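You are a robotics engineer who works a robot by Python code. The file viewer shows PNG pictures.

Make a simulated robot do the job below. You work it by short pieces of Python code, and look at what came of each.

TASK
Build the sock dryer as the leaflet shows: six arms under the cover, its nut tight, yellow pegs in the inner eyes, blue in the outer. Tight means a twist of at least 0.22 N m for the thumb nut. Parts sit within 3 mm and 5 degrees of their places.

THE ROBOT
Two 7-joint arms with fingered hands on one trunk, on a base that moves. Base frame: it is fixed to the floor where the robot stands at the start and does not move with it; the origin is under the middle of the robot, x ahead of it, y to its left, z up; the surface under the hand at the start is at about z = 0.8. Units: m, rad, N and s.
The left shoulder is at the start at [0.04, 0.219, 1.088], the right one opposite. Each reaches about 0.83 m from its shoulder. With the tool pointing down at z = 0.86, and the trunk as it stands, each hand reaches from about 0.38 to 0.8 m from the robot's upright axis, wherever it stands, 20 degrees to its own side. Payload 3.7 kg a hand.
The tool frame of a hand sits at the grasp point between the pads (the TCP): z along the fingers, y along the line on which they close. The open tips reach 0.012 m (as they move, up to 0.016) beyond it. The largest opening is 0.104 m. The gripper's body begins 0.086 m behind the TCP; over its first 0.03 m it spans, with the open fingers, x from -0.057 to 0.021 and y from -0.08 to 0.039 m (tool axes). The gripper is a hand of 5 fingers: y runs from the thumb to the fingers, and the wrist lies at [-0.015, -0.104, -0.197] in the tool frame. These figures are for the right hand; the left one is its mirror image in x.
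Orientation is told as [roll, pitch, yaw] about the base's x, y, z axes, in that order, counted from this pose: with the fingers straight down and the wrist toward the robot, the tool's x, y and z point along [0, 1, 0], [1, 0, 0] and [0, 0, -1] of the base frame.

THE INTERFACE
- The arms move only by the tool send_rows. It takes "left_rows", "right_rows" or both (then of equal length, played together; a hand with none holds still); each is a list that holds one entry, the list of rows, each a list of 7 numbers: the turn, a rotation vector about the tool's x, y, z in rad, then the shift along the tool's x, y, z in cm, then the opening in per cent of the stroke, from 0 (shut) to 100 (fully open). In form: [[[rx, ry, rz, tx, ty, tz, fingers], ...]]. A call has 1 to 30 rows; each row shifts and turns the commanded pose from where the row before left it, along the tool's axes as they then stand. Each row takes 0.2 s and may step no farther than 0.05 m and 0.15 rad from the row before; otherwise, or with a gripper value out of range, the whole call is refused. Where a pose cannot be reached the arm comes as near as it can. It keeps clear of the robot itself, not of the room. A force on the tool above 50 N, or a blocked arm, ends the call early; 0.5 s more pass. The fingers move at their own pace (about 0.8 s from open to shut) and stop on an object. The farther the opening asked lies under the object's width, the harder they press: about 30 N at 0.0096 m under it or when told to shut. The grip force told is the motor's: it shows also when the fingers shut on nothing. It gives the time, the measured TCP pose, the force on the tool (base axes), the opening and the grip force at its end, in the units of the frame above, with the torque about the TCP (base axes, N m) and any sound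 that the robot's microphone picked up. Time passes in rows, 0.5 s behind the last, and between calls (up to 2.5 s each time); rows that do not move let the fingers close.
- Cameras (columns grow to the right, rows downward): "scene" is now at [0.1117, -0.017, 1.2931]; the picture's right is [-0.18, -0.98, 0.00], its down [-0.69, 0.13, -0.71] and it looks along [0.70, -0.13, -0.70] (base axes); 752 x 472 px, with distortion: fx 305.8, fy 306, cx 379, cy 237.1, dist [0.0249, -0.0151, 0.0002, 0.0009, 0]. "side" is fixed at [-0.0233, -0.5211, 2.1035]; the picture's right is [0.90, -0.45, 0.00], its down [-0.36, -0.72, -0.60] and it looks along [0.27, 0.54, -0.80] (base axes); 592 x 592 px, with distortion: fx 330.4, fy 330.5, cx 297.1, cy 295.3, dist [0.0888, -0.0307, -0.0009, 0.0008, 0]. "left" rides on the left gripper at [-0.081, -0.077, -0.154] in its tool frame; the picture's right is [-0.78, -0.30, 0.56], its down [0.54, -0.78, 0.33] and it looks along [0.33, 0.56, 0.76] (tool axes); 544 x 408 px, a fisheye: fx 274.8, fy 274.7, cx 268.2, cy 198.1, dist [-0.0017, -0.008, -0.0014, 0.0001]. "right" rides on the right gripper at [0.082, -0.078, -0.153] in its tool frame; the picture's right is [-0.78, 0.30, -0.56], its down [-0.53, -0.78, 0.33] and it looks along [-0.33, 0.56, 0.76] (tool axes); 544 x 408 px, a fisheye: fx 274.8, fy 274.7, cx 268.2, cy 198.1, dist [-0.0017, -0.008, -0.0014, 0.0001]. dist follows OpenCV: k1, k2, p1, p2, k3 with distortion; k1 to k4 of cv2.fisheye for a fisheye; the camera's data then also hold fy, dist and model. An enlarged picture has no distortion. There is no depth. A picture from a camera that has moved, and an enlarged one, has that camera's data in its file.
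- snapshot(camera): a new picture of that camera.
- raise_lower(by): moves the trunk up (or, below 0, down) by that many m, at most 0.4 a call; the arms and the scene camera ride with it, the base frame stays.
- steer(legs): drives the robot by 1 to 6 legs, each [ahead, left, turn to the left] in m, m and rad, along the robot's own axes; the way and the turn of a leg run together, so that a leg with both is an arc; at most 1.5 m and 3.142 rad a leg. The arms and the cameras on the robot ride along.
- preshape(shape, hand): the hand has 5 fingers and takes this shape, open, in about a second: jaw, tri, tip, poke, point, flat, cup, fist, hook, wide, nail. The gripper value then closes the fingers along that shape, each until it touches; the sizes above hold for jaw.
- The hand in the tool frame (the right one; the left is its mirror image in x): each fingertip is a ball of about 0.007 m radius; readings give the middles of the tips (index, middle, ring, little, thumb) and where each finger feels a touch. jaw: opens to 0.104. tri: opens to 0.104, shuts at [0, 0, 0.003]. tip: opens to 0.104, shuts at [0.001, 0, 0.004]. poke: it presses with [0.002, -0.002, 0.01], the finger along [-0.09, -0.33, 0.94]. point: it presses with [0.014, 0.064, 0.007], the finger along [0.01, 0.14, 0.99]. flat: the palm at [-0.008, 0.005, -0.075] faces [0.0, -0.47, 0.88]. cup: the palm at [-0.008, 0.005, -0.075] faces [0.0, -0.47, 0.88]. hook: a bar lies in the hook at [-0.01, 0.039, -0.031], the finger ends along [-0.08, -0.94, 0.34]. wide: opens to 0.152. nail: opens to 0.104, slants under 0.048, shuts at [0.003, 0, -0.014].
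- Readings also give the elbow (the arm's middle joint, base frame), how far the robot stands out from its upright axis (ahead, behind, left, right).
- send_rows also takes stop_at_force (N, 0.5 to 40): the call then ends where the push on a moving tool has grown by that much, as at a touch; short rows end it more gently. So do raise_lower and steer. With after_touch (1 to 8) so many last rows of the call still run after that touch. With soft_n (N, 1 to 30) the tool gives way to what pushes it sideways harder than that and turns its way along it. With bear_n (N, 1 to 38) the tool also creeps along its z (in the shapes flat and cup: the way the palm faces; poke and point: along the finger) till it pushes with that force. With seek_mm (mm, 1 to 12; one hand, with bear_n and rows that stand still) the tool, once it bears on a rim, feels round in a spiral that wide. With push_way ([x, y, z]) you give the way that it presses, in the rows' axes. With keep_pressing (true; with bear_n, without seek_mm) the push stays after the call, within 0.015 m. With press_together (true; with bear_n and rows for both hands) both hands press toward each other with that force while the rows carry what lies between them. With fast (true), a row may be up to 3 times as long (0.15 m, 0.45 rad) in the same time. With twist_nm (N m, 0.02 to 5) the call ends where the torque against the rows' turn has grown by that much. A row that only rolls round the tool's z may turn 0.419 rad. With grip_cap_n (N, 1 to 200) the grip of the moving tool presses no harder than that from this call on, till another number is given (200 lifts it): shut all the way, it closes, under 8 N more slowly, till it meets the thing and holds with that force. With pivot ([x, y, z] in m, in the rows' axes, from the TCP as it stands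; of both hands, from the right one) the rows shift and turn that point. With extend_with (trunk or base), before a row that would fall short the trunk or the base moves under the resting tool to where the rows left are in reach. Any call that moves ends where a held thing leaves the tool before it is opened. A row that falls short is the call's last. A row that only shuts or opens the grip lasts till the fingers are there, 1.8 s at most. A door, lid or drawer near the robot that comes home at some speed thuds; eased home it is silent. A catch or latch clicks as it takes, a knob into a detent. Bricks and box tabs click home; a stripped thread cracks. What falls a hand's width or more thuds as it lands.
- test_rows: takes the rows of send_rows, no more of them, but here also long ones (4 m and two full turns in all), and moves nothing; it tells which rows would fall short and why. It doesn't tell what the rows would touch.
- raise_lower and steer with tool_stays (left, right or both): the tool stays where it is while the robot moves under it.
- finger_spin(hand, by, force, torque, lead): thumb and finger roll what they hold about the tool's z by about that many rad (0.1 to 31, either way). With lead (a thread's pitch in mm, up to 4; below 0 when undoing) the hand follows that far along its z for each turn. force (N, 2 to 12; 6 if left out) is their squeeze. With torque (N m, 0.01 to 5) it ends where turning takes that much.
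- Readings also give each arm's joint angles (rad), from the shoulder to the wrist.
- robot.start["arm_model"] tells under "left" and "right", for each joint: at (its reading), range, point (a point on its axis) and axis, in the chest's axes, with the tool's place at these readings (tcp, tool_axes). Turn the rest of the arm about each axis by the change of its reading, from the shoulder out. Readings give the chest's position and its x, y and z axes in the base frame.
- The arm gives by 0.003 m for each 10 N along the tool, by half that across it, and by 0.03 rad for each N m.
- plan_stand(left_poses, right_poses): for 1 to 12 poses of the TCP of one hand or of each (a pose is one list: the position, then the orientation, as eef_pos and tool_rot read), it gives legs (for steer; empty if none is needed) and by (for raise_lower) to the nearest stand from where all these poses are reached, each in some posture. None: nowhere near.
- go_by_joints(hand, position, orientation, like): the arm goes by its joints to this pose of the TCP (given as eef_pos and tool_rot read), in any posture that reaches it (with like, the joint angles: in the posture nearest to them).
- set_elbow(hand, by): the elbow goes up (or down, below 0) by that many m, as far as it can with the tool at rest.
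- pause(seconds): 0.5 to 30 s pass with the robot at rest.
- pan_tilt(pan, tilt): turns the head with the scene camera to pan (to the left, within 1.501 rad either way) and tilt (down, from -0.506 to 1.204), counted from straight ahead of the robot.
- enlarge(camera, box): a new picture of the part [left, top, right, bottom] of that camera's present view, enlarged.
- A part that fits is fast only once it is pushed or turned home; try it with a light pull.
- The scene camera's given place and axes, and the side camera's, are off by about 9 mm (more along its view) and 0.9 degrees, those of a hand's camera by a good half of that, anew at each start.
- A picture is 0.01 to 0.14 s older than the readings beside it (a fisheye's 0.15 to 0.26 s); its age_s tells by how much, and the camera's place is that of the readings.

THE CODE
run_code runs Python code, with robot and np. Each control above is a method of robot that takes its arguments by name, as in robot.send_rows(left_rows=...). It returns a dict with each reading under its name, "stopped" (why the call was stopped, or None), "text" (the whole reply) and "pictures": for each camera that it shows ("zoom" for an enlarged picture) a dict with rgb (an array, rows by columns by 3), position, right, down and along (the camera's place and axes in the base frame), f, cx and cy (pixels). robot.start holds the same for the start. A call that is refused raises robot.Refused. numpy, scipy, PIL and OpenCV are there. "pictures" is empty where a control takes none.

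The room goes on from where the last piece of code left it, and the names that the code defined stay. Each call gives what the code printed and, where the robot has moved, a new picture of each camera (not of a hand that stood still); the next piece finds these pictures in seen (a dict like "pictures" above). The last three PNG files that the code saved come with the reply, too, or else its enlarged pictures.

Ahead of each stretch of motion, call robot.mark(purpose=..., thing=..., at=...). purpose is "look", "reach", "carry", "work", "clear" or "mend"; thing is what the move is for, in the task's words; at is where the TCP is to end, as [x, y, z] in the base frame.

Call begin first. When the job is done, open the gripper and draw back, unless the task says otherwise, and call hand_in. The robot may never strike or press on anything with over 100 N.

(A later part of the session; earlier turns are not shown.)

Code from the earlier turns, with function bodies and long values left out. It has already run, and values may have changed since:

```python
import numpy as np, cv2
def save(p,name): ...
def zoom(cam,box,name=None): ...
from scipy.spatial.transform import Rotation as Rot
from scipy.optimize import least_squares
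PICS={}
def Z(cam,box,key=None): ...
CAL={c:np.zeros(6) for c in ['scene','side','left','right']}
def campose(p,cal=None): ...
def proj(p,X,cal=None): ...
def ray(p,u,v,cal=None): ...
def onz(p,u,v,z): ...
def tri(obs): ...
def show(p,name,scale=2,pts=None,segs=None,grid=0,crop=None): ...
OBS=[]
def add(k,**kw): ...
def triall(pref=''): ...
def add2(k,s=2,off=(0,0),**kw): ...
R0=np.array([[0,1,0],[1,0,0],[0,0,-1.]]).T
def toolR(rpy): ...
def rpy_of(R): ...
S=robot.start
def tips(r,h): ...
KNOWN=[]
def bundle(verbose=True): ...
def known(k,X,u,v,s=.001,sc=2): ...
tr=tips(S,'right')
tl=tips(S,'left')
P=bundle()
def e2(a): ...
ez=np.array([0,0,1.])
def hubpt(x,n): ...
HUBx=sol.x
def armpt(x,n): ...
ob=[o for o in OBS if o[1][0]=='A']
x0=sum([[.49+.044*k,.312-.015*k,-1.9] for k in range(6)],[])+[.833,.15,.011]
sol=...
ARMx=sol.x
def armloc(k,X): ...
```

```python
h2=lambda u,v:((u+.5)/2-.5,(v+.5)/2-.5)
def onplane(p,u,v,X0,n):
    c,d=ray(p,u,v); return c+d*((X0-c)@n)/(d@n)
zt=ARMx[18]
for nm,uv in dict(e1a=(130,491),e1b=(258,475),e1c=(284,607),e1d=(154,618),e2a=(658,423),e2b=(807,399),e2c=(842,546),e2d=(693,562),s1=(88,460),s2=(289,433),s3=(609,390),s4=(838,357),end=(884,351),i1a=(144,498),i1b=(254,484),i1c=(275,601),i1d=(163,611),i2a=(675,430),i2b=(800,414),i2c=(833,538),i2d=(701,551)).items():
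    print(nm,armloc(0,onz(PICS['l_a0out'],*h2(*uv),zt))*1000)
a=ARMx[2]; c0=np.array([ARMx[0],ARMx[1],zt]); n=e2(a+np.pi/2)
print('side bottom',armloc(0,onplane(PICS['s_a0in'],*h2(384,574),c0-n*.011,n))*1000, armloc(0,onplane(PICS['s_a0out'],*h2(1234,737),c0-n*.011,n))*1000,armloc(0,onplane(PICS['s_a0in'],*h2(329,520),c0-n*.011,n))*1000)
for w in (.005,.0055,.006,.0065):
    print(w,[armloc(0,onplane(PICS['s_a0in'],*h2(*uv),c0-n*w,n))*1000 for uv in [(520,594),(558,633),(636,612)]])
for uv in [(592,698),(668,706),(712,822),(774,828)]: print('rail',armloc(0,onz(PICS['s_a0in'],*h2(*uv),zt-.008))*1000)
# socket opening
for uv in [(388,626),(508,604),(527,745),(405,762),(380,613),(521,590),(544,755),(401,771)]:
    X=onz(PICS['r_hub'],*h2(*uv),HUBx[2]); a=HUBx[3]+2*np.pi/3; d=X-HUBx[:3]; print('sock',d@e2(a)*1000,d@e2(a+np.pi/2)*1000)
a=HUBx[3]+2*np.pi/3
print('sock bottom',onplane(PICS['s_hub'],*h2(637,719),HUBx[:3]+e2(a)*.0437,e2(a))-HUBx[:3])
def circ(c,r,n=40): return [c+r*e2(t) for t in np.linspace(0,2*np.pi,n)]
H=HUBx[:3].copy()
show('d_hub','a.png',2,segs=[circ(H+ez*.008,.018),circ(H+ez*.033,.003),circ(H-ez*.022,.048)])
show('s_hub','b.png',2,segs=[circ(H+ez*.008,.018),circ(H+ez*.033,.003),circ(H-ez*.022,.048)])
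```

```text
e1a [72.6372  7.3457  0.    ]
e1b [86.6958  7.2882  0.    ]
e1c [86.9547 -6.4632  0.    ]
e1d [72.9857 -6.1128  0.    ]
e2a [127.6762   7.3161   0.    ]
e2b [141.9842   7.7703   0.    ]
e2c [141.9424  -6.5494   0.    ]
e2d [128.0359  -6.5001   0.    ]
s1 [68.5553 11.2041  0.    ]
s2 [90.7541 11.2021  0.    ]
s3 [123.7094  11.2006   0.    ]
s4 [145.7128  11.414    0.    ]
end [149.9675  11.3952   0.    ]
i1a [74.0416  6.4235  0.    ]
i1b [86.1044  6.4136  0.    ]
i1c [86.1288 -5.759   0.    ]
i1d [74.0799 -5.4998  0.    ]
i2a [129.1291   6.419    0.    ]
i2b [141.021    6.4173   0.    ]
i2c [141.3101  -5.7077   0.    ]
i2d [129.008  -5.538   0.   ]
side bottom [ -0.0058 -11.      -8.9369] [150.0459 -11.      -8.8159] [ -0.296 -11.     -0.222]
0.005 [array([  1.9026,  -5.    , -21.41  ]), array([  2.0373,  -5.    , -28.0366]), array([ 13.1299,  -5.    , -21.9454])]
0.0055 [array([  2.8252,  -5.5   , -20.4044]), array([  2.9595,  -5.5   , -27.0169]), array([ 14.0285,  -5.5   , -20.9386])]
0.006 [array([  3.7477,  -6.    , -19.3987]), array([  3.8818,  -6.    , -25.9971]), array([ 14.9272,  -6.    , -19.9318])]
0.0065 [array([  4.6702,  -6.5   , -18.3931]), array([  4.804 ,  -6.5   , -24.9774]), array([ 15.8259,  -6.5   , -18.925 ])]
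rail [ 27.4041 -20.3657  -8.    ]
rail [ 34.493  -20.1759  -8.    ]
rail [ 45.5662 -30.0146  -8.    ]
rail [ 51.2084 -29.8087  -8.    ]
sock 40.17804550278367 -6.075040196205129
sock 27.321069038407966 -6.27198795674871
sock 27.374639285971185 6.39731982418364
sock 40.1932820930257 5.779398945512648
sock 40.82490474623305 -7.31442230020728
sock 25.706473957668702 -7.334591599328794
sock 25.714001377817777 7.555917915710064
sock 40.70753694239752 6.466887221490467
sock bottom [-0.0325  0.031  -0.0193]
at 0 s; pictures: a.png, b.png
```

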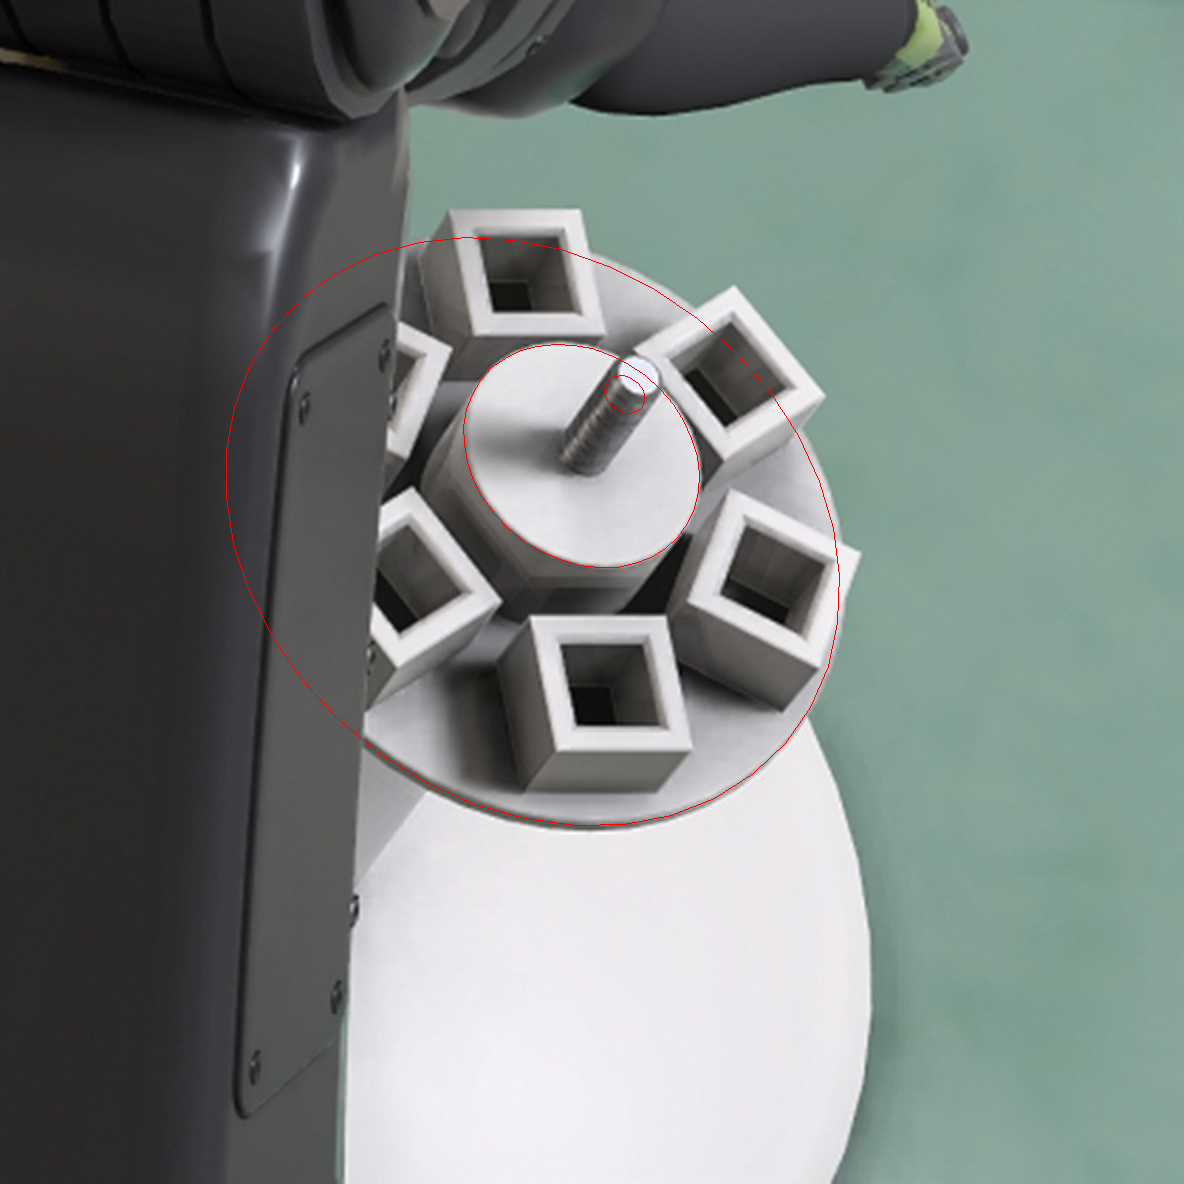

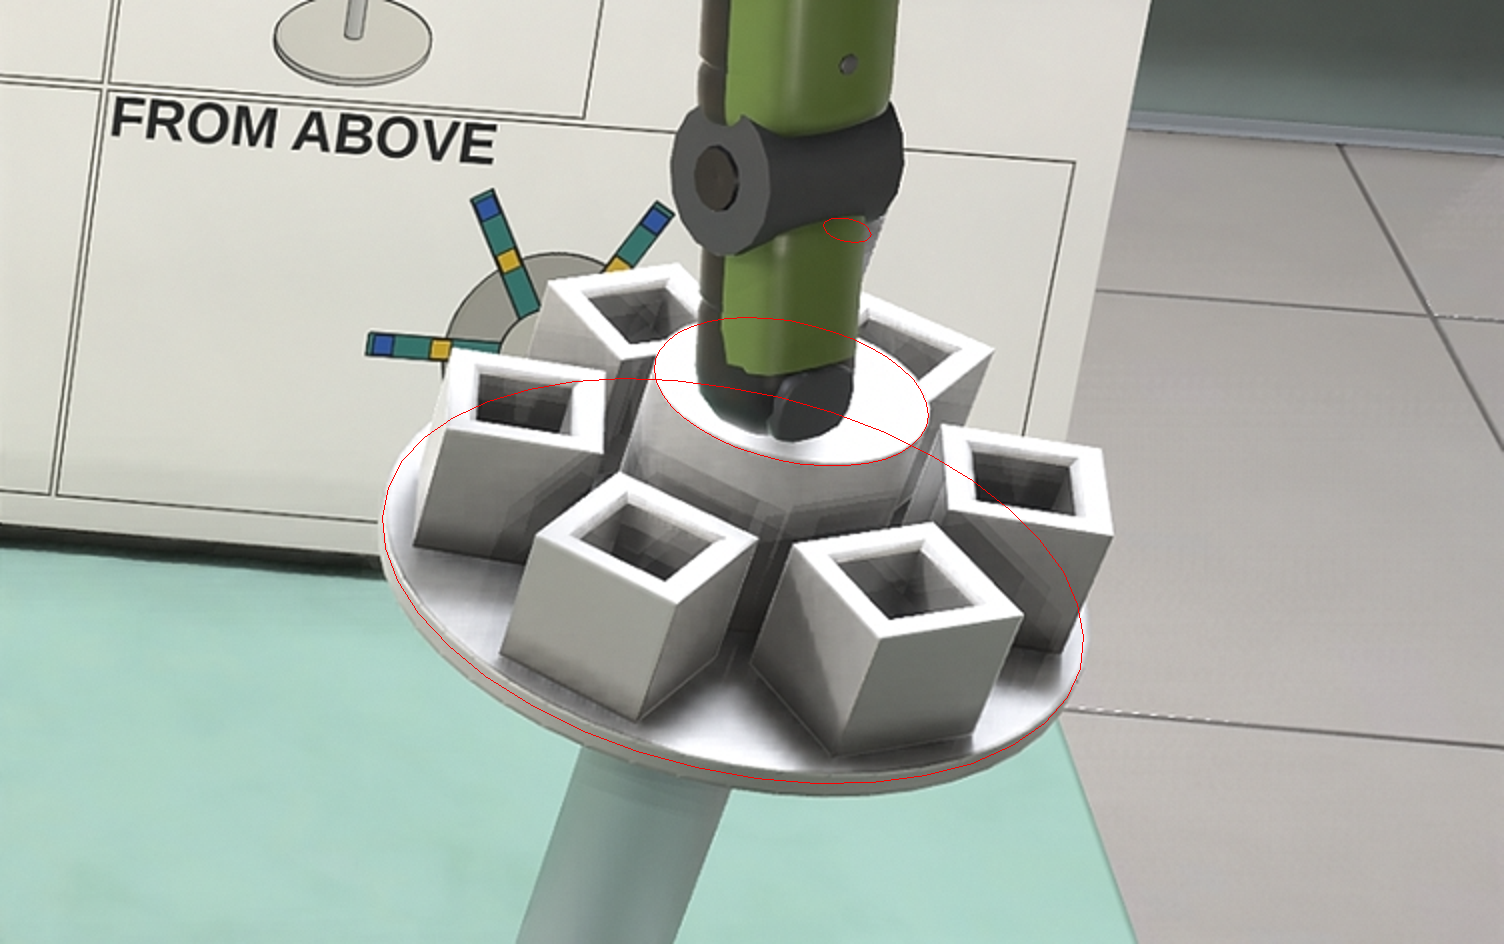

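```python
AM=S['arm_model']
def rodr(a,t):
    K=np.array([[0,-a[2],a[1]],[a[2],0,-a[0]],[-a[1],a[0],0]]); return np.eye(3)+np.sin(t)*K+(1-np.cos(t))*K@K
class Arm:
    def __init__(s,h):
        m=AM[h]; s.q0=np.array(m['at']); s.rg=np.array(m['range']); s.p=np.array(m['point']); s.a=np.array(m['axis']); s.a/=np.linalg.norm(s.a,axis=1)[:,None]
        s.t=np.array(m['tcp']); R=np.array(m['tool_axes']).T; U,_,V=np.linalg.svd(R); s.R=U@V
    def fk(s,q):
        R=np.eye(3); t=np.zeros(3); P=[];A=[]
        for i in range(7):
            p=R@s.p[i]+t; a=R@s.a[i]; P.append(p); A.append(a)
            Ri=rodr(a,q[i]-s.q0[i]); R=Ri@R; t=Ri@(t-p)+p
        return R@s.t+t,R@s.R,np.array(P),np.array(A)
    def ik(s,pos,Rt,q,it=60,m=.03,center=0.):
        q=np.array(q,float); lo=s.rg[:,0]+m; hi=s.rg[:,1]-m
        for k in range(it):
            t,R,P,A=s.fk(q); e=np.r_[pos-t,.3*Rot.from_matrix(Rt@R.T).as_rotvec()]
            if np.linalg.norm(e)<2e-4 and (center==0 or k>it//2): break
            J=np.r_[np.cross(A,t-P).T,.3*A.T]; w=np.ones(7)
            for _ in range(3):
                Jw=J*w; Jp=Jw.T@np.linalg.inv(Jw@Jw.T+1e-4*np.eye(6)); dq=Jp@e
                if center and k<it//2:
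                    u=(q-(lo+hi)/2)/((hi-lo)/2); g=-center*u**5; dq=dq+(np.diag(w)-Jp@Jw)@g
                b=((q+dq<lo)|(q+dq>hi))&(w>0)
                if not b.any(): break
                w[b]=0
            n=np.abs(dq).max(); q=np.clip(q+dq*min(1,.35/max(n,1e-9)),lo,hi)
        t,R,P,A=s.fk(q); return q,np.linalg.norm(np.r_[pos-t,.3*Rot.from_matrix(Rt@R.T).as_rotvec()])
ARM={h:Arm(h) for h in('left','right')}
import time; t0=time.time()
def yawrange(h,pos,q0=None):
    A=ARM[h]; sg=1 if h=='right' else -1
    q,e=A.ik(pos,toolR([0,0,sg*1.0]),A.ik(pos,toolR([0,0,sg*.5]),A.q0,center=.3)[0],center=.3)
    if e>1e-3: return None
    out=[]
    for d in(-1,1):
        qq=q.copy(); y=np.degrees(sg*1.0)
        while abs(y)<330:
            q2,e=A.ik(pos,toolR([0,0,np.radians(y+d*8)]),qq,it=24,center=.3)
            if e>1e-3: break
            qq=q2; y+=d*8
        out.append(round(y))
    return out
for z in(-.39,-.22):
    print('z',z)
    for x in(.3,.4,.5,.6,.7):
        print(x,[yawrange('right',np.array([x,y,z])) for y in(.3,.15,0,-.15,-.3,-.45)])
print(time.time()-t0)
p=PICS['0scene']
for uv in[(115,342),(599,412),(531,222)]: print(onz(p,*uv,.80))
```

```text
z -0.39
0.3 [None, [-31, 97], [49, 97], [33, 73], None, [-15, 89]]
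0.4 [None, [-39, 73], [-311, 73], [-327, 65], None, None]
0.5 [None, [-23, 57], [-103, 57], None, None, None]
0.6 [None, None, None, None, None, None]
0.7 [None, None, None, None, None, None]
z -0.22
0.3 [None, [-15, 89], [-263, 81], None, None, None]
0.4 [[57, 73], [-39, 73], [-279, 65], None, None, None]
0.5 [None, [-31, 57], [-127, 57], None, None, None]
0.6 [None, None, None, None, None, None]
0.7 [None, None, None, None, None, None]
7.381721258163452
[0.4525 0.3534 0.8   ]
[ 0.2035 -0.367   0.8   ]
[ 0.6014 -0.5002  0.8   ]
at 0 s; pictures: none, as the robot has not moved
```

```python
qflip=lambda q:np.r_[q[:4],q[4]-np.pi*np.sign(q[4]),-q[5],q[6]-np.pi*np.sign(q[6])]
def yawrange(h,pos,q0,y0=0):
    A=ARM[h]
    q,e=A.ik(pos,toolR([0,0,np.radians(y0)]),q0,center=.3)
    if e>1e-3: return None
    out=[]
    for d in(-1,1):
        qq=q.copy(); y=y0
        while abs(y)<330:
            q2,e=A.ik(pos,toolR([0,0,np.radians(y+d*10)]),qq,it=24,center=.3)
            if e>1e-3: break
            qq=q2; y+=d*10
        out.append(round(y))
    return out
for nm,h,q0,y0 in[('right now','right',ARM['right'].q0,0),('right flip','right',qflip(ARM['right'].q0),20),('left now','left',ARM['left'].q0,-20)]:
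  sg=1 if h=='right' else -1
  for z in(-.39,-.22):
    print(nm,'z',z, [sg*y for y in(.3,.15,0,-.15,-.3,-.45)])
    for x in(.3,.4,.5,.6,.7):
        print(x,[yawrange(h,np.array([x,sg*y,z]),q0,y0) for y in(.3,.15,0,-.15,-.3,-.45)])
```

```text
right now z -0.39 [0.3, 0.15, 0, -0.15, -0.3, -0.45]
0.3 [None, [-30, 100], [-300, 20], None, None, [-20, 90]]
0.4 [None, [-30, 80], [-310, 80], None, [-310, 30], [-330, 10]]
0.5 [None, [-20, 60], [-100, 60], [-330, 50], [-330, 30], [-150, 0]]
0.6 [None, None, [-50, 40], [-90, 30], [-100, 10], None]
0.7 [None, None, None, [-30, 10], [-40, 0], None]
right now z -0.22 [0.3, 0.15, 0, -0.15, -0.3, -0.45]
0.3 [None, [-20, 90], [-260, 80], None, None, [-330, 100]]
0.4 [None, [-40, 70], [-270, 70], [-290, 50], [-310, 30], [-330, 0]]
0.5 [None, [-30, 60], [-120, 50], [-300, 40], [-320, 20], [-170, 0]]
0.6 [None, [-10, 40], [-70, 40], [-110, 30], [-120, 20], [-110, 0]]
0.7 [None, None, [-20, 20], [-50, 20], [-60, 0], None]
right flip z -0.39 [0.3, 0.15, 0, -0.15, -0.3, -0.45]
0.3 [None, [-20, 180], [-50, 280], [-80, 300], [-90, 260], [-130, 190]]
0.4 [None, [-30, 150], [-60, 240], [-80, 240], [-110, 210], [-140, 170]]
0.5 [None, [-20, 100], [-100, 140], [-120, 190], [-140, 170], [-150, 80]]
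0.6 [None, [10, 50], [-50, 80], [-90, 90], [-100, 70], [-100, 40]]
0.7 [None, None, None, [-30, 30], None, None]
right flip z -0.22 [0.3, 0.15, 0, -0.15, -0.3, -0.45]
0.3 [None, [-20, 200], None, None, None, [-130, 190]]
0.4 [None, [-40, 170], [-100, 250], [-80, 240], [-110, 220], [-140, 180]]
0.5 [None, [-30, 120], [-120, 170], [-130, 210], [-130, 190], [-170, 110]]
0.6 [None, [-10, 70], [-70, 100], [-110, 100], [-120, 90], [-110, 50]]
0.7 [None, None, [-20, 40], [-50, 50], [-60, 30], None]
left now z -0.39 [-0.3, -0.15, 0, 0.15, 0.3, 0.45]
0.3 [None, [-180, 20], [-280, 50], [-300, 80], [-260, 90], [-190, 130]]
0.4 [None, [-150, 30], [-240, 60], [-240, 80], [-210, 110], [-170, 140]]
0.5 [None, [-100, 20], [-140, 100], [-190, 120], [-170, 140], [-80, 150]]
0.6 [None, [-50, -10], [-80, 50], [-90, 90], [-70, 100], [-40, 100]]
0.7 [None, None, None, [-30, 30], None, None]
left now z -0.22 [-0.3, -0.15, 0, 0.15, 0.3, 0.45]
0.3 [None, [-200, 20], None, None, None, [-190, 130]]
0.4 [None, [-170, 40], [-250, 100], [-240, 80], [-220, 100], [-180, 140]]
0.5 [None, [-120, 30], [-170, 120], [-210, 130], [-190, 130], [-110, 170]]
0.6 [None, [-70, 10], [-100, 70], [-100, 110], [-90, 120], [-50, 110]]
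0.7 [None, None, [-40, 20], [-50, 50], [-30, 60], None]
at 0 s; pictures: none, as the robot has not moved
```

```python
Z("scene",[225,255,335,355],'s_pegN'); Z("left",[385,185,520,280],'l_pegN'); Z("side",[312,305,362,355],'d_pegN')
for k,n in zip(['s_pegN','l_pegN','d_pegN'],'abc'): show(k,n+'.png',2,grid=50)
```

```text
at 0 s; pictures: a.png, b.png, c.png
```

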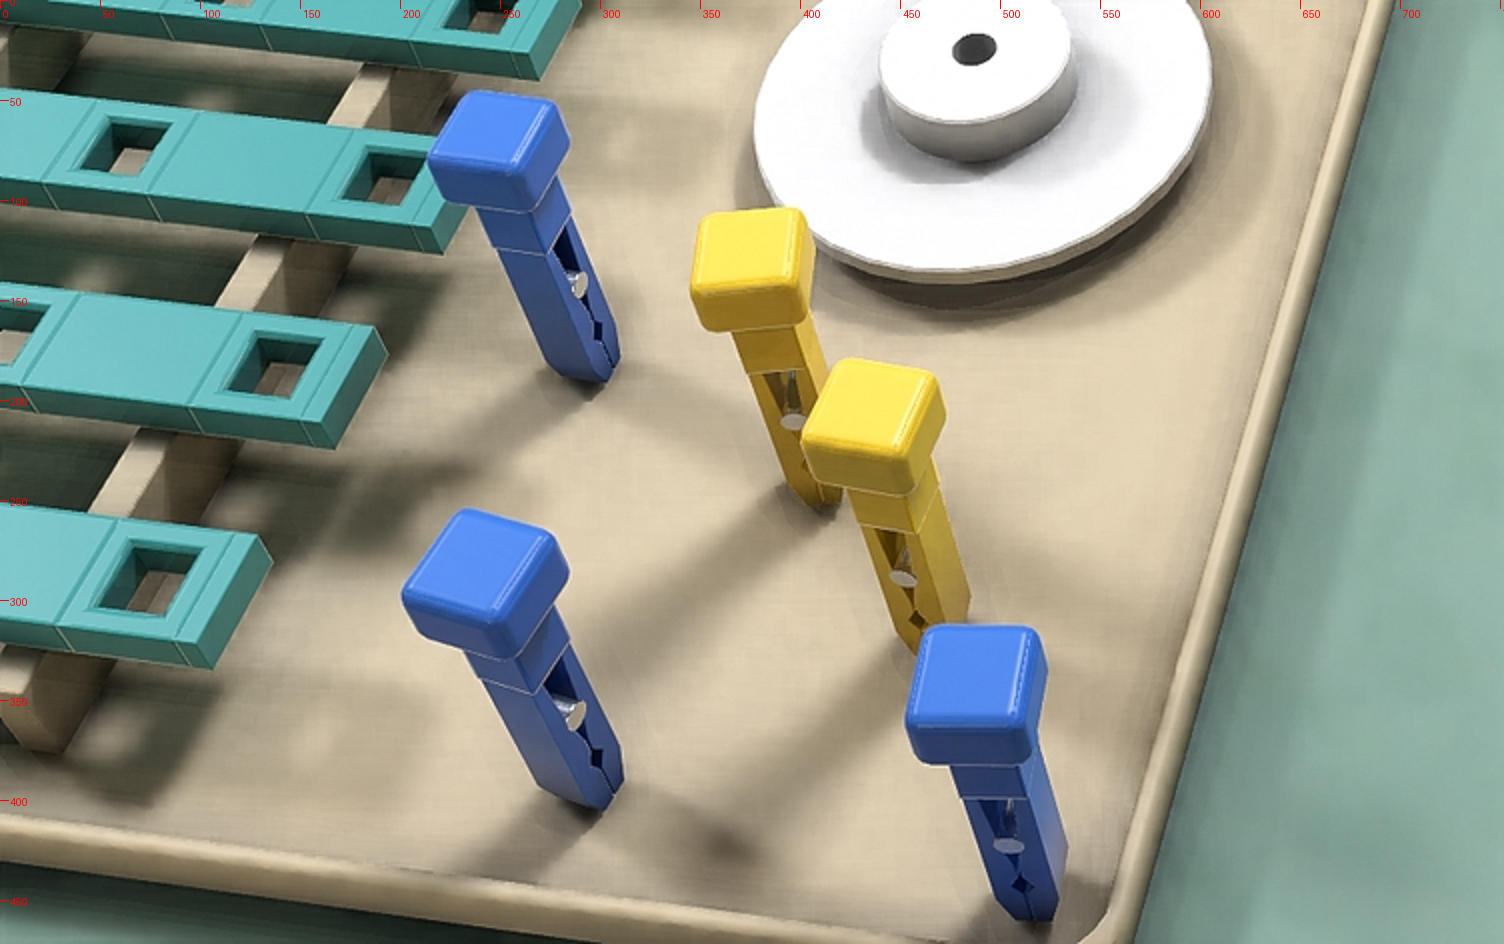

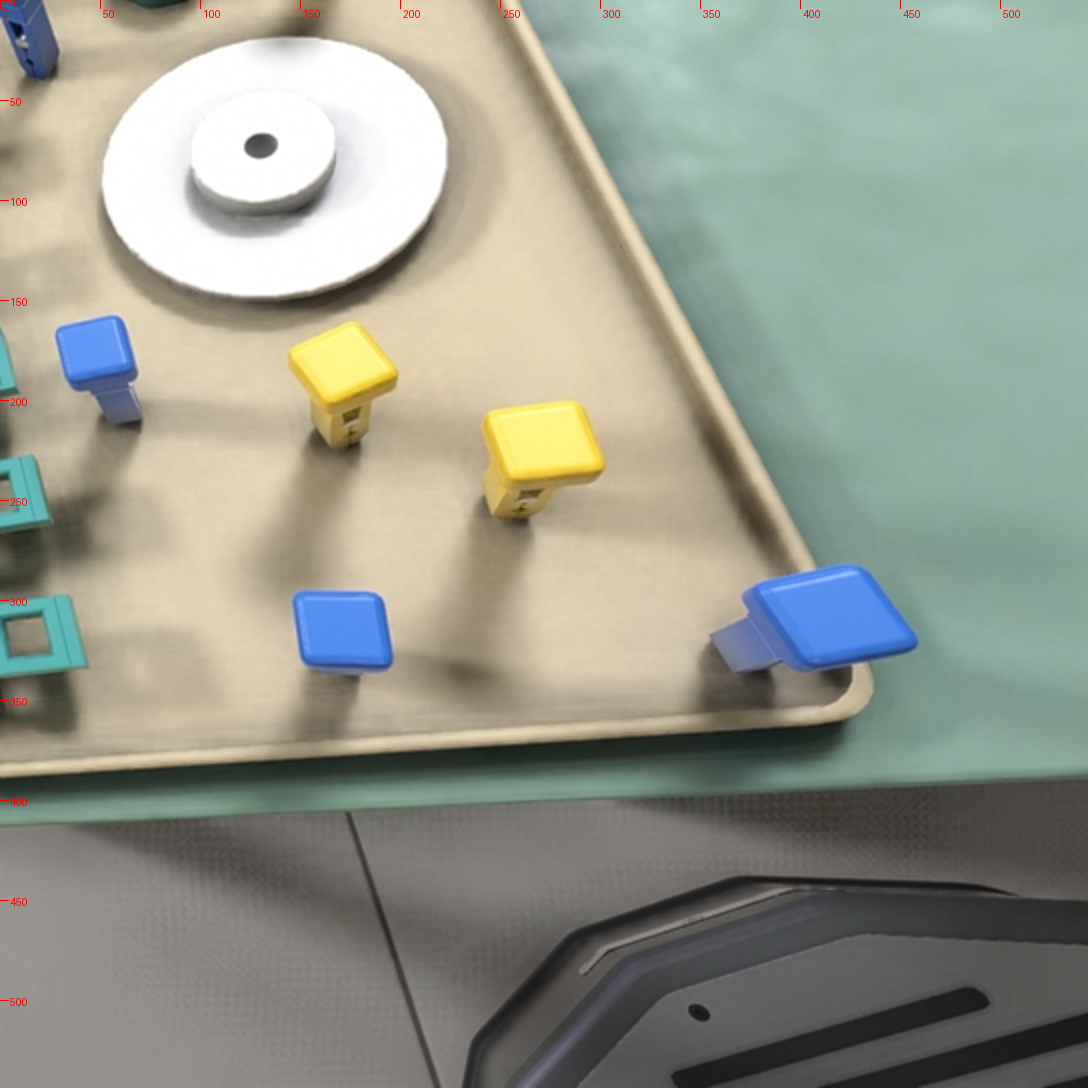

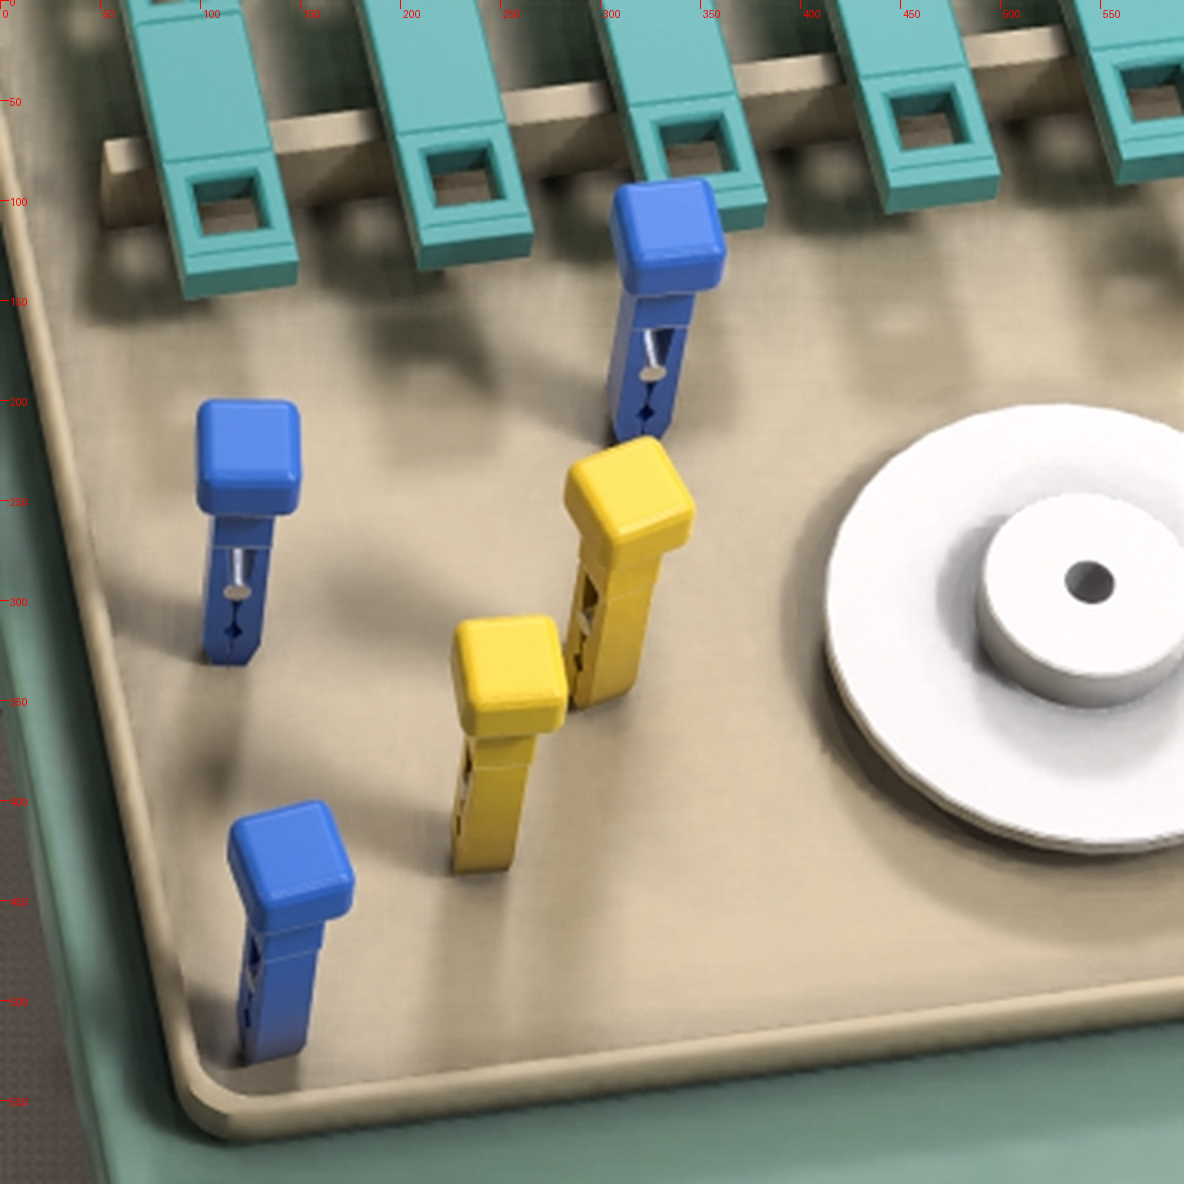

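```python
Z("scene",[212,170,302,225],'s_pegF'); Z("side",[360,272,420,350],'d_pegF'); Z("left",[275,85,400,150],'l_pegF')
for k,n in zip(['s_pegF','d_pegF','l_pegF'],'abc'): show(k,n+'.png',2,grid=50)
```

```text
at 0 s; pictures: a.png, b.png, c.png
```

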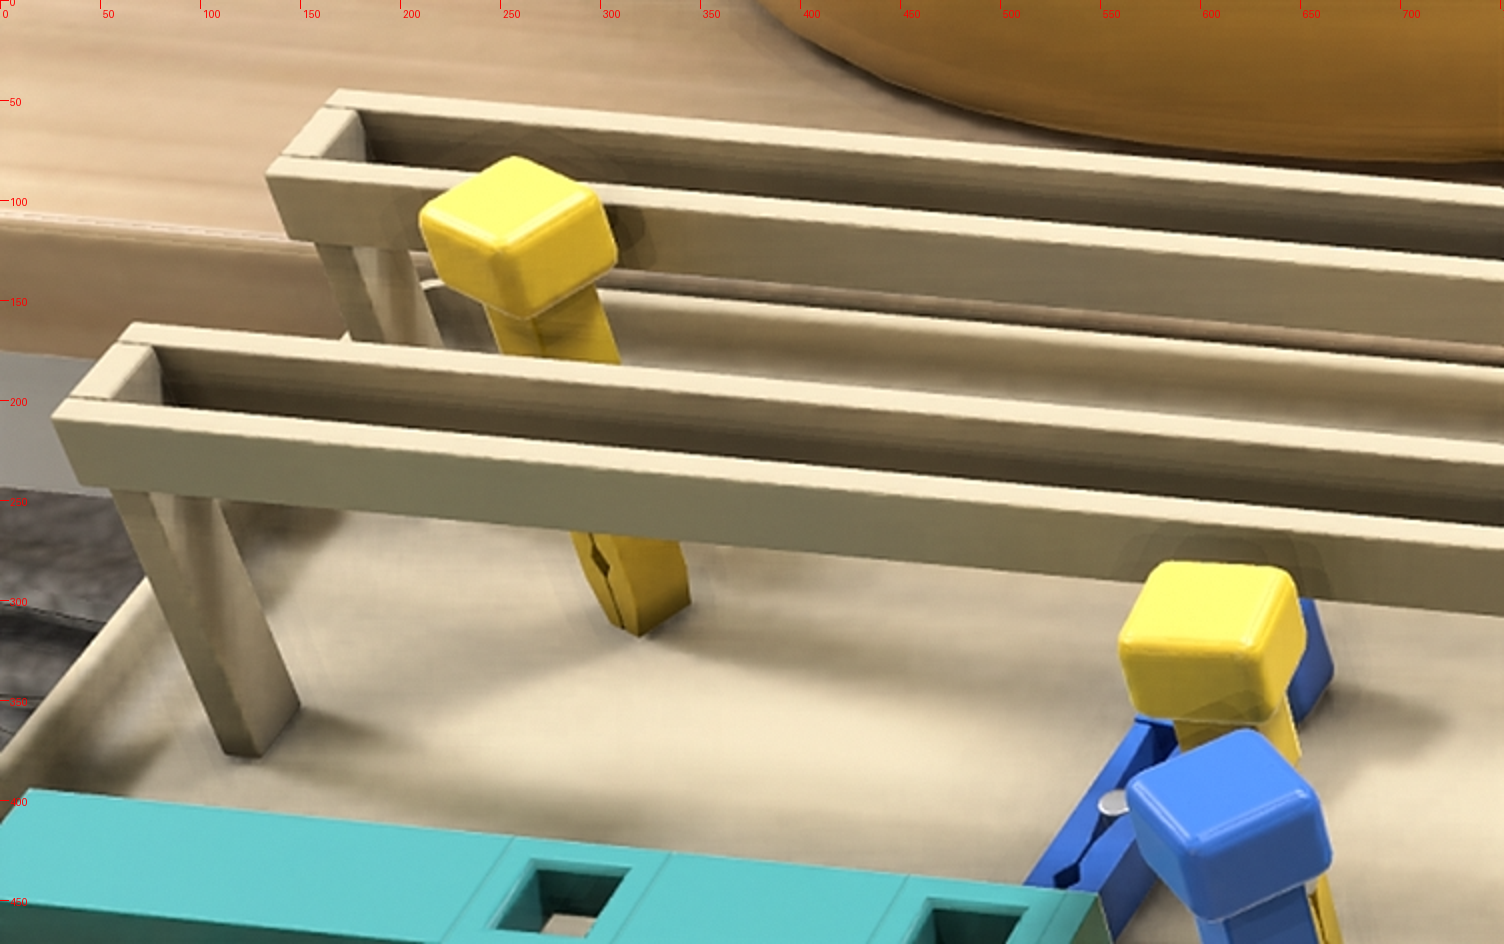

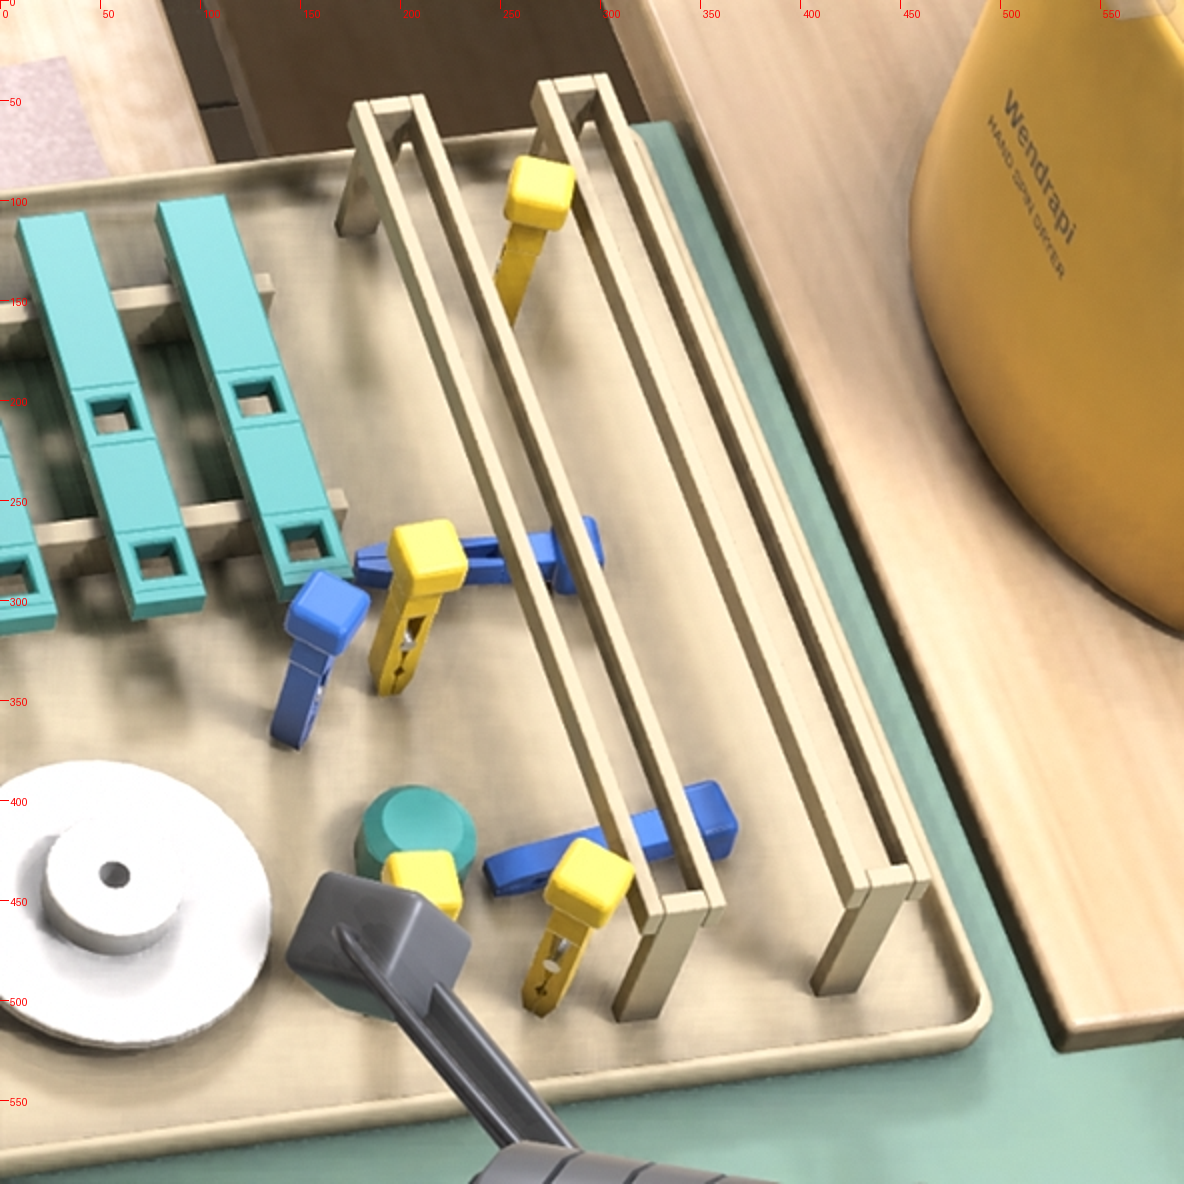

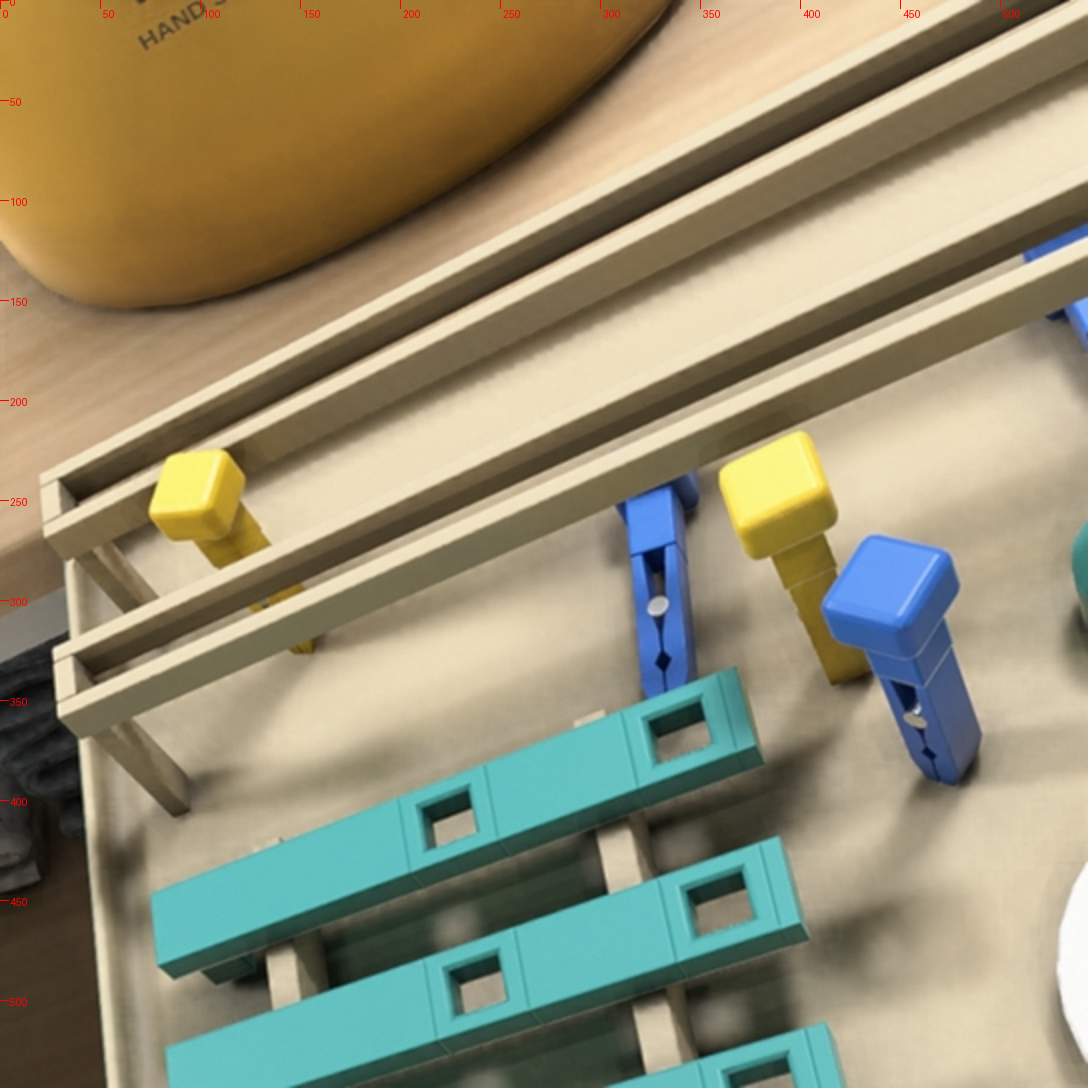

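```python
PO={}
def po(k,**kw):
    for n,uv in kw.items(): PO.setdefault(n,[]).append((k,*h2(*uv)))
po('s_pegN',B1=(492,128),B2=(477,562),B3=(972,670),Y1=(748,248),Y2=(868,405))
po('l_pegN',B1=(95,347),B2=(342,628),B3=(830,614),Y1=(343,358),Y2=(543,438))
po('d_pegN',B1=(668,217),B2=(248,440),B3=(291,847),Y1=(630,484),Y2=(509,660))
po('s_cov',Y3=(439,288),B4=(447,392),Y4=(870,430),Y5=(943,298))
po('l_cov',Y3=(97,540),B4=(186,615),Y4=(622,440),Y5=(580,290))
po('s_pegF',Y6=(509,203),Y3=(1203,606),B4=(1218,786))
po('l_pegF',Y6=(192,480),Y3=(772,477),B4=(888,580))
po('d_pegF',Y6=(544,178),Y3=(430,544),B4=(330,600),Y5=(591,872))
PEG0={}
for n,o in PO.items():
    X,e=tri(o); PEG0[n]=X; print(n,X,np.round(e*1000,1))
from scipy.ndimage import map_coordinates, gaussian_filter
from scipy.spatial import ConvexHull
def colmap(p,col):
    key='_'+col
    if key not in p:
        im=gaussian_filter(p['rgb'].astype(float),(.6,.6,0)); R,G,B=im[...,0],im[...,1],im[...,2]; s=R+G+B+30
        p[key]={'Y':(np.minimum(R,G)-B)/s*3.2,'B':(B-np.maximum(R,G*.9))/s*3,'T':(np.minimum(G,B*1.1)-R)/s*3}[col]
    return p[key]
def sph(n=60):
    i=np.arange(n)+.5; ph=np.arccos(1-2*i/n); th=np.pi*(1+5**.5)*i; return np.c_[np.cos(th)*np.sin(ph),np.sin(th)*np.sin(ph),np.cos(ph)]
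SP=sph(150)
def headpts(w,h,r):
    return np.concatenate([np.array([sx*(w/2-r),sy*(w/2-r),zz])+r*SP[(SP[:,0]*sx>-.1)&(SP[:,1]*sy>-.1)&(SP[:,2]*sz>-.1)] for sx in(-1,1) for sy in(-1,1) for zz,sz in((-r,1),(-h+r,-1))])
def sil_meas(p,X,col,w=6,step=3):
    uv=proj(p,X); hv=ConvexHull(uv).vertices; pts=uv[hv]; m=colmap(p,col); out=[]; c=pts.mean(0); acc=0
    for a,b in zip(pts,np.roll(pts,-1,0)):
        L=np.linalg.norm(b-a); t=(b-a)/max(L,1e-9); n=np.array([t[1],-t[0]]); n*=np.sign(n@(a-c))
        s=acc
        while s<L:
            q=a+t*s; s+=step; ss=np.arange(-w-2,w+2.1,.5); Q=q+ss[:,None]*n
            if Q.min()<1 or Q[:,0].max()>m.shape[1]-2 or Q[:,1].max()>m.shape[0]-2: continue
            v=map_coordinates(m,[Q[:,1],Q[:,0]],order=1); g=v[:-4]-v[4:]; i=np.argmax(g)
            if g[i]<.12 or i<1 or i>len(g)-2 or v[min(i+7,len(v)-1)]>.33: continue
            dl=(g[i-1]-g[i+1])/(2*(g[i-1]-2*g[i]+g[i+1])-1e-9); out.append(np.r_[q+n*(ss[i+2]+.5*dl),n])
        acc=s-L
    return np.array(out).reshape(-1,4)
def sil_res(p,X,M):
    uv=proj(p,X); return (uv@M[:,2:].T).max(0)-(M[:,:2]*M[:,2:]).sum(1)
def pegX(x,dims): return headpts(*dims)@Rot.from_euler('z',x[3]).as_matrix().T+x[:3]
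def fitpeg(n,x0,dims,keys,free=False,ws=(8,5,3)):
    x=np.r_[x0,dims] if free else np.array(x0,float)
    D=lambda x:(x[4],x[5],dims[2]) if free else dims
    for w in ws:
        Ms=[(PICS[k],sil_meas(PICS[k],pegX(x,D(x)),n[0],w)) for k in keys]; Ms=[m for m in Ms if len(m[1])]
        f=lambda x:np.concatenate([sil_res(p,pegX(x,D(x)),M) for p,M in Ms])
        s=least_squares(f,x,loss='soft_l1',f_scale=.7,x_scale=[.001]*3+[.05]+[.001]*(len(x)-4),diff_step=None); x=s.x
    return x,s.cost/len(s.fun),len(s.fun)
PEG={}
for n in PEG0:
    keys=[o[0] for o in PO[n]]
    best=min((fitpeg(n,np.r_[PEG0[n],a],(.018,.012,.002),keys,ws=(8,5)) for a in(0,-.5,.5)),key=lambda r:r[1]/r[2])
    x,c,m=fitpeg(n,best[0],(.018,.012,.002),keys,free=True,ws=(4,3)); PEG[n]=x[:4]; print(n,x[:3],np.degrees(x[3]).round(1),x[4:6]*1000,round(c,2),m)
```

```text
B1 [0.503  0.119  0.8771] [0.1 0.3 0.2]
B2 [0.4098 0.113  0.8758] [0.3 0.2 0.4]
B3 [0.3751 0.0358 0.8757] [0.3 0.1 0.4]
Y1 [0.467  0.0723 0.8764] [0.5 0.9 0.4]
Y2 [0.4292 0.0514 0.8754] [0.4 0.6 0.6]
Y3 [0.6737 0.0695 0.8772] [0.5 0.8 0.6 0.3 0.5]
B4 [0.636  0.0666 0.8774] [0.8 1.3 0.6 0.3 0.3]
Y4 [ 0.6081 -0.0232  0.8754] [0.6 0.6]
Y5 [ 0.6496 -0.0428  0.8762] [0.2 0.1 0.1]
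Y6 [0.785 0.167 0.877] [0.5 0.9 1.1]
B1 [0.5033 0.1199 0.8754] -45.8 [18.8491  9.3693] 0.88 93
B2 [0.4102 0.1135 0.8756] -37.8 [18.5112 12.0956] 0.69 174
B3 [0.3753 0.0355 0.8751] 19.8 [16.3945 12.682 ] 0.79 81
Y1 [0.4668 0.0722 0.8771] 12.5 [17.9289 11.9443] 0.81 126
Y2 [0.4293 0.0515 0.876 ] -26.2 [18.1839 12.2483] 0.35 108
Y3 [0.6748 0.0699 0.8769] 71.3 [18.1883 13.7535] 0.26 222
B4 [0.6368 0.0673 0.8759] 34.1 [17.7978 11.4224] 0.48 172
Y4 [ 0.6081 -0.023   0.8763] -27.6 [18.9286 12.2297] 0.19 70
Y5 [ 0.6499 -0.0429  0.8778] 39.4 [18.3938 12.6084] 0.53 98
Y6 [0.786  0.1678 0.8775] 45.6 [18.2702 13.3584] 0.29 91
at 0 s; pictures: none, as the robot has not moved
```

```python
TU=e2(np.radians(-18.87)); TW=e2(np.radians(71.13))
GR=.056 # grip distance from the inner end
def armgrip(k): return np.array([ARMx[3*k],ARMx[3*k+1],ARMx[18]])+e2(ARMx[3*k+2])*GR
def sockdir(k): return HUBx[3]+k*np.pi/3
def margin(h,st,pos,Rw,seeds):
    # st=(x,y,heading,chest z): best joint margin found
    A=ARM[h]; Rz=Rot.from_euler('z',st[2]).as_matrix(); p=Rz.T@(pos-np.array([st[0],st[1],st[3]])); Rt=Rz.T@Rw; best=(-1,None)
    for q0 in seeds:
        q,e=A.ik(p,Rt,q0,it=50,center=.4)
        if e<1e-3:
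            m=np.minimum(q-A.rg[:,0],A.rg[:,1]-q).min()
            if m>best[0]: best=(m,q)
    return best
qa=ARM['right'].q0; qb=qflip(qa)
seeds=[qb,np.array([1.6,.9,-1.3,1.4,1.5,-1.5,-1.5]),np.array([1.6,.9,-1.3,1.4,.5,-1.5,2.])]
for hd in(0,20,-19):
  for w in(.12,.18,.24,.30):
    st=np.r_[(TW*w)[:2],np.radians(hd),1.225]
    r=[margin('right',st,armgrip(k),toolR([0,0,np.radians(-19)]),seeds)[0] for k in(0,2,5)]
    r2=[margin('right',st,armgrip(k),toolR([0,0,np.radians(161)]),seeds)[0] for k in(0,2)]
    r3=[margin('right',st,HUBx[:3]+e2(sockdir(k))*.08+ez*.02,toolR([0,0,sockdir(k)+np.pi/2]),seeds)[0] for k in range(6)]
    r4=[margin('right',st,HUBx[:3]+e2(sockdir(k))*.08+ez*.02,toolR([0,0,sockdir(k)-np.pi/2]),seeds)[0] for k in range(3)]
    print(hd,w,'pick',np.round(r,2),'flip',np.round(r2,2),'place',np.round(r3,2),'flip',np.round(r4,2))
Z("side",[200,400,360,520],'d_base'); show('d_base','a.png',2,segs=[circ(np.array([0,0,.05]),.28),circ(np.array([0,0,.25]),.28),[TU*.31+TW*.5+ez*.8,TU*.31-TW*.3+ez*.8],[TU*.31+TW*.5,TU*.31-TW*.3]])
Z("scene",[100,320,420,472],'s_under'); show('s_under','b.png',2,segs=[circ(np.array([0,0,.05]),.28),[TU*.31+TW*.5+ez*.8,TU*.31-TW*.3+ez*.8],[TU*.31+TW*.5,TU*.31-TW*.3],[TU*.4+TW*.5,TU*.4-TW*.3]])
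```

```text
0 0.12 pick [ 0.16  0.18 -1.  ] flip [-1 -1] place [ 0.14 -1.   -1.    0.09  0.59  0.87] flip [0.26 0.57 0.54]
0 0.18 pick [0.27 0.4  0.29] flip [ 0.19 -1.  ] place [-1.   -1.   -1.    0.15  0.7   0.78] flip [0.28 0.58 0.63]
0 0.24 pick [0.23 0.41 0.53] flip [ 0.44 -1.  ] place [-1.   -1.   -1.    0.3   0.8   0.65] flip [0.33 0.63 0.76]
0 0.3 pick [0.19 0.4  0.72] flip [0.47 0.31] place [-1.   -1.   -1.    0.5   0.79 -1.  ] flip [0.4  0.72 0.75]
20 0.12 pick [0.22 0.37 0.65] flip [ 0.48 -1.  ] place [ 0.42 -1.   -1.    0.22  0.34  0.67] flip [0.15 0.33 0.39]
20 0.18 pick [0.17 0.32 0.62] flip [0.53 0.38] place [ 0.19 -1.   -1.    0.28  0.28  0.67] flip [0.26 0.38 0.32]
20 0.24 pick [0.11 0.3  0.61] flip [0.57 0.43] place [-1.   -1.    0.19  0.33 -1.    0.67] flip [0.44 0.46 0.26]
20 0.3 pick [0.07 0.31 0.63] flip [0.6  0.46] place [-1.   -1.    0.3   0.26 -1.   -1.  ] flip [ 0.59  0.38 -1.  ]
-19 0.12 pick [-1 -1 -1] flip [-1 -1] place [-1.   -1.   -1.    0.25  0.84  0.74] flip [0.34 0.68 0.81]
-19 0.18 pick [ 0.05 -1.   -1.  ] flip [-1 -1] place [-1.   -1.   -1.    0.27  0.91  0.47] flip [0.38 0.74 0.88]
-19 0.24 pick [ 0.24  0.22 -1.  ] flip [-1 -1] place [-1.   -1.   -1.    0.31  0.98 -1.  ] flip [0.42 0.81 0.88]
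-19 0.3 pick [0.31 0.42 0.23] flip [ 0.17 -1.  ] place [-1.   -1.   -1.    0.38  1.02 -1.  ] flip [0.49 0.88 0.81]
at 0 s; pictures: a.png, b.png
```

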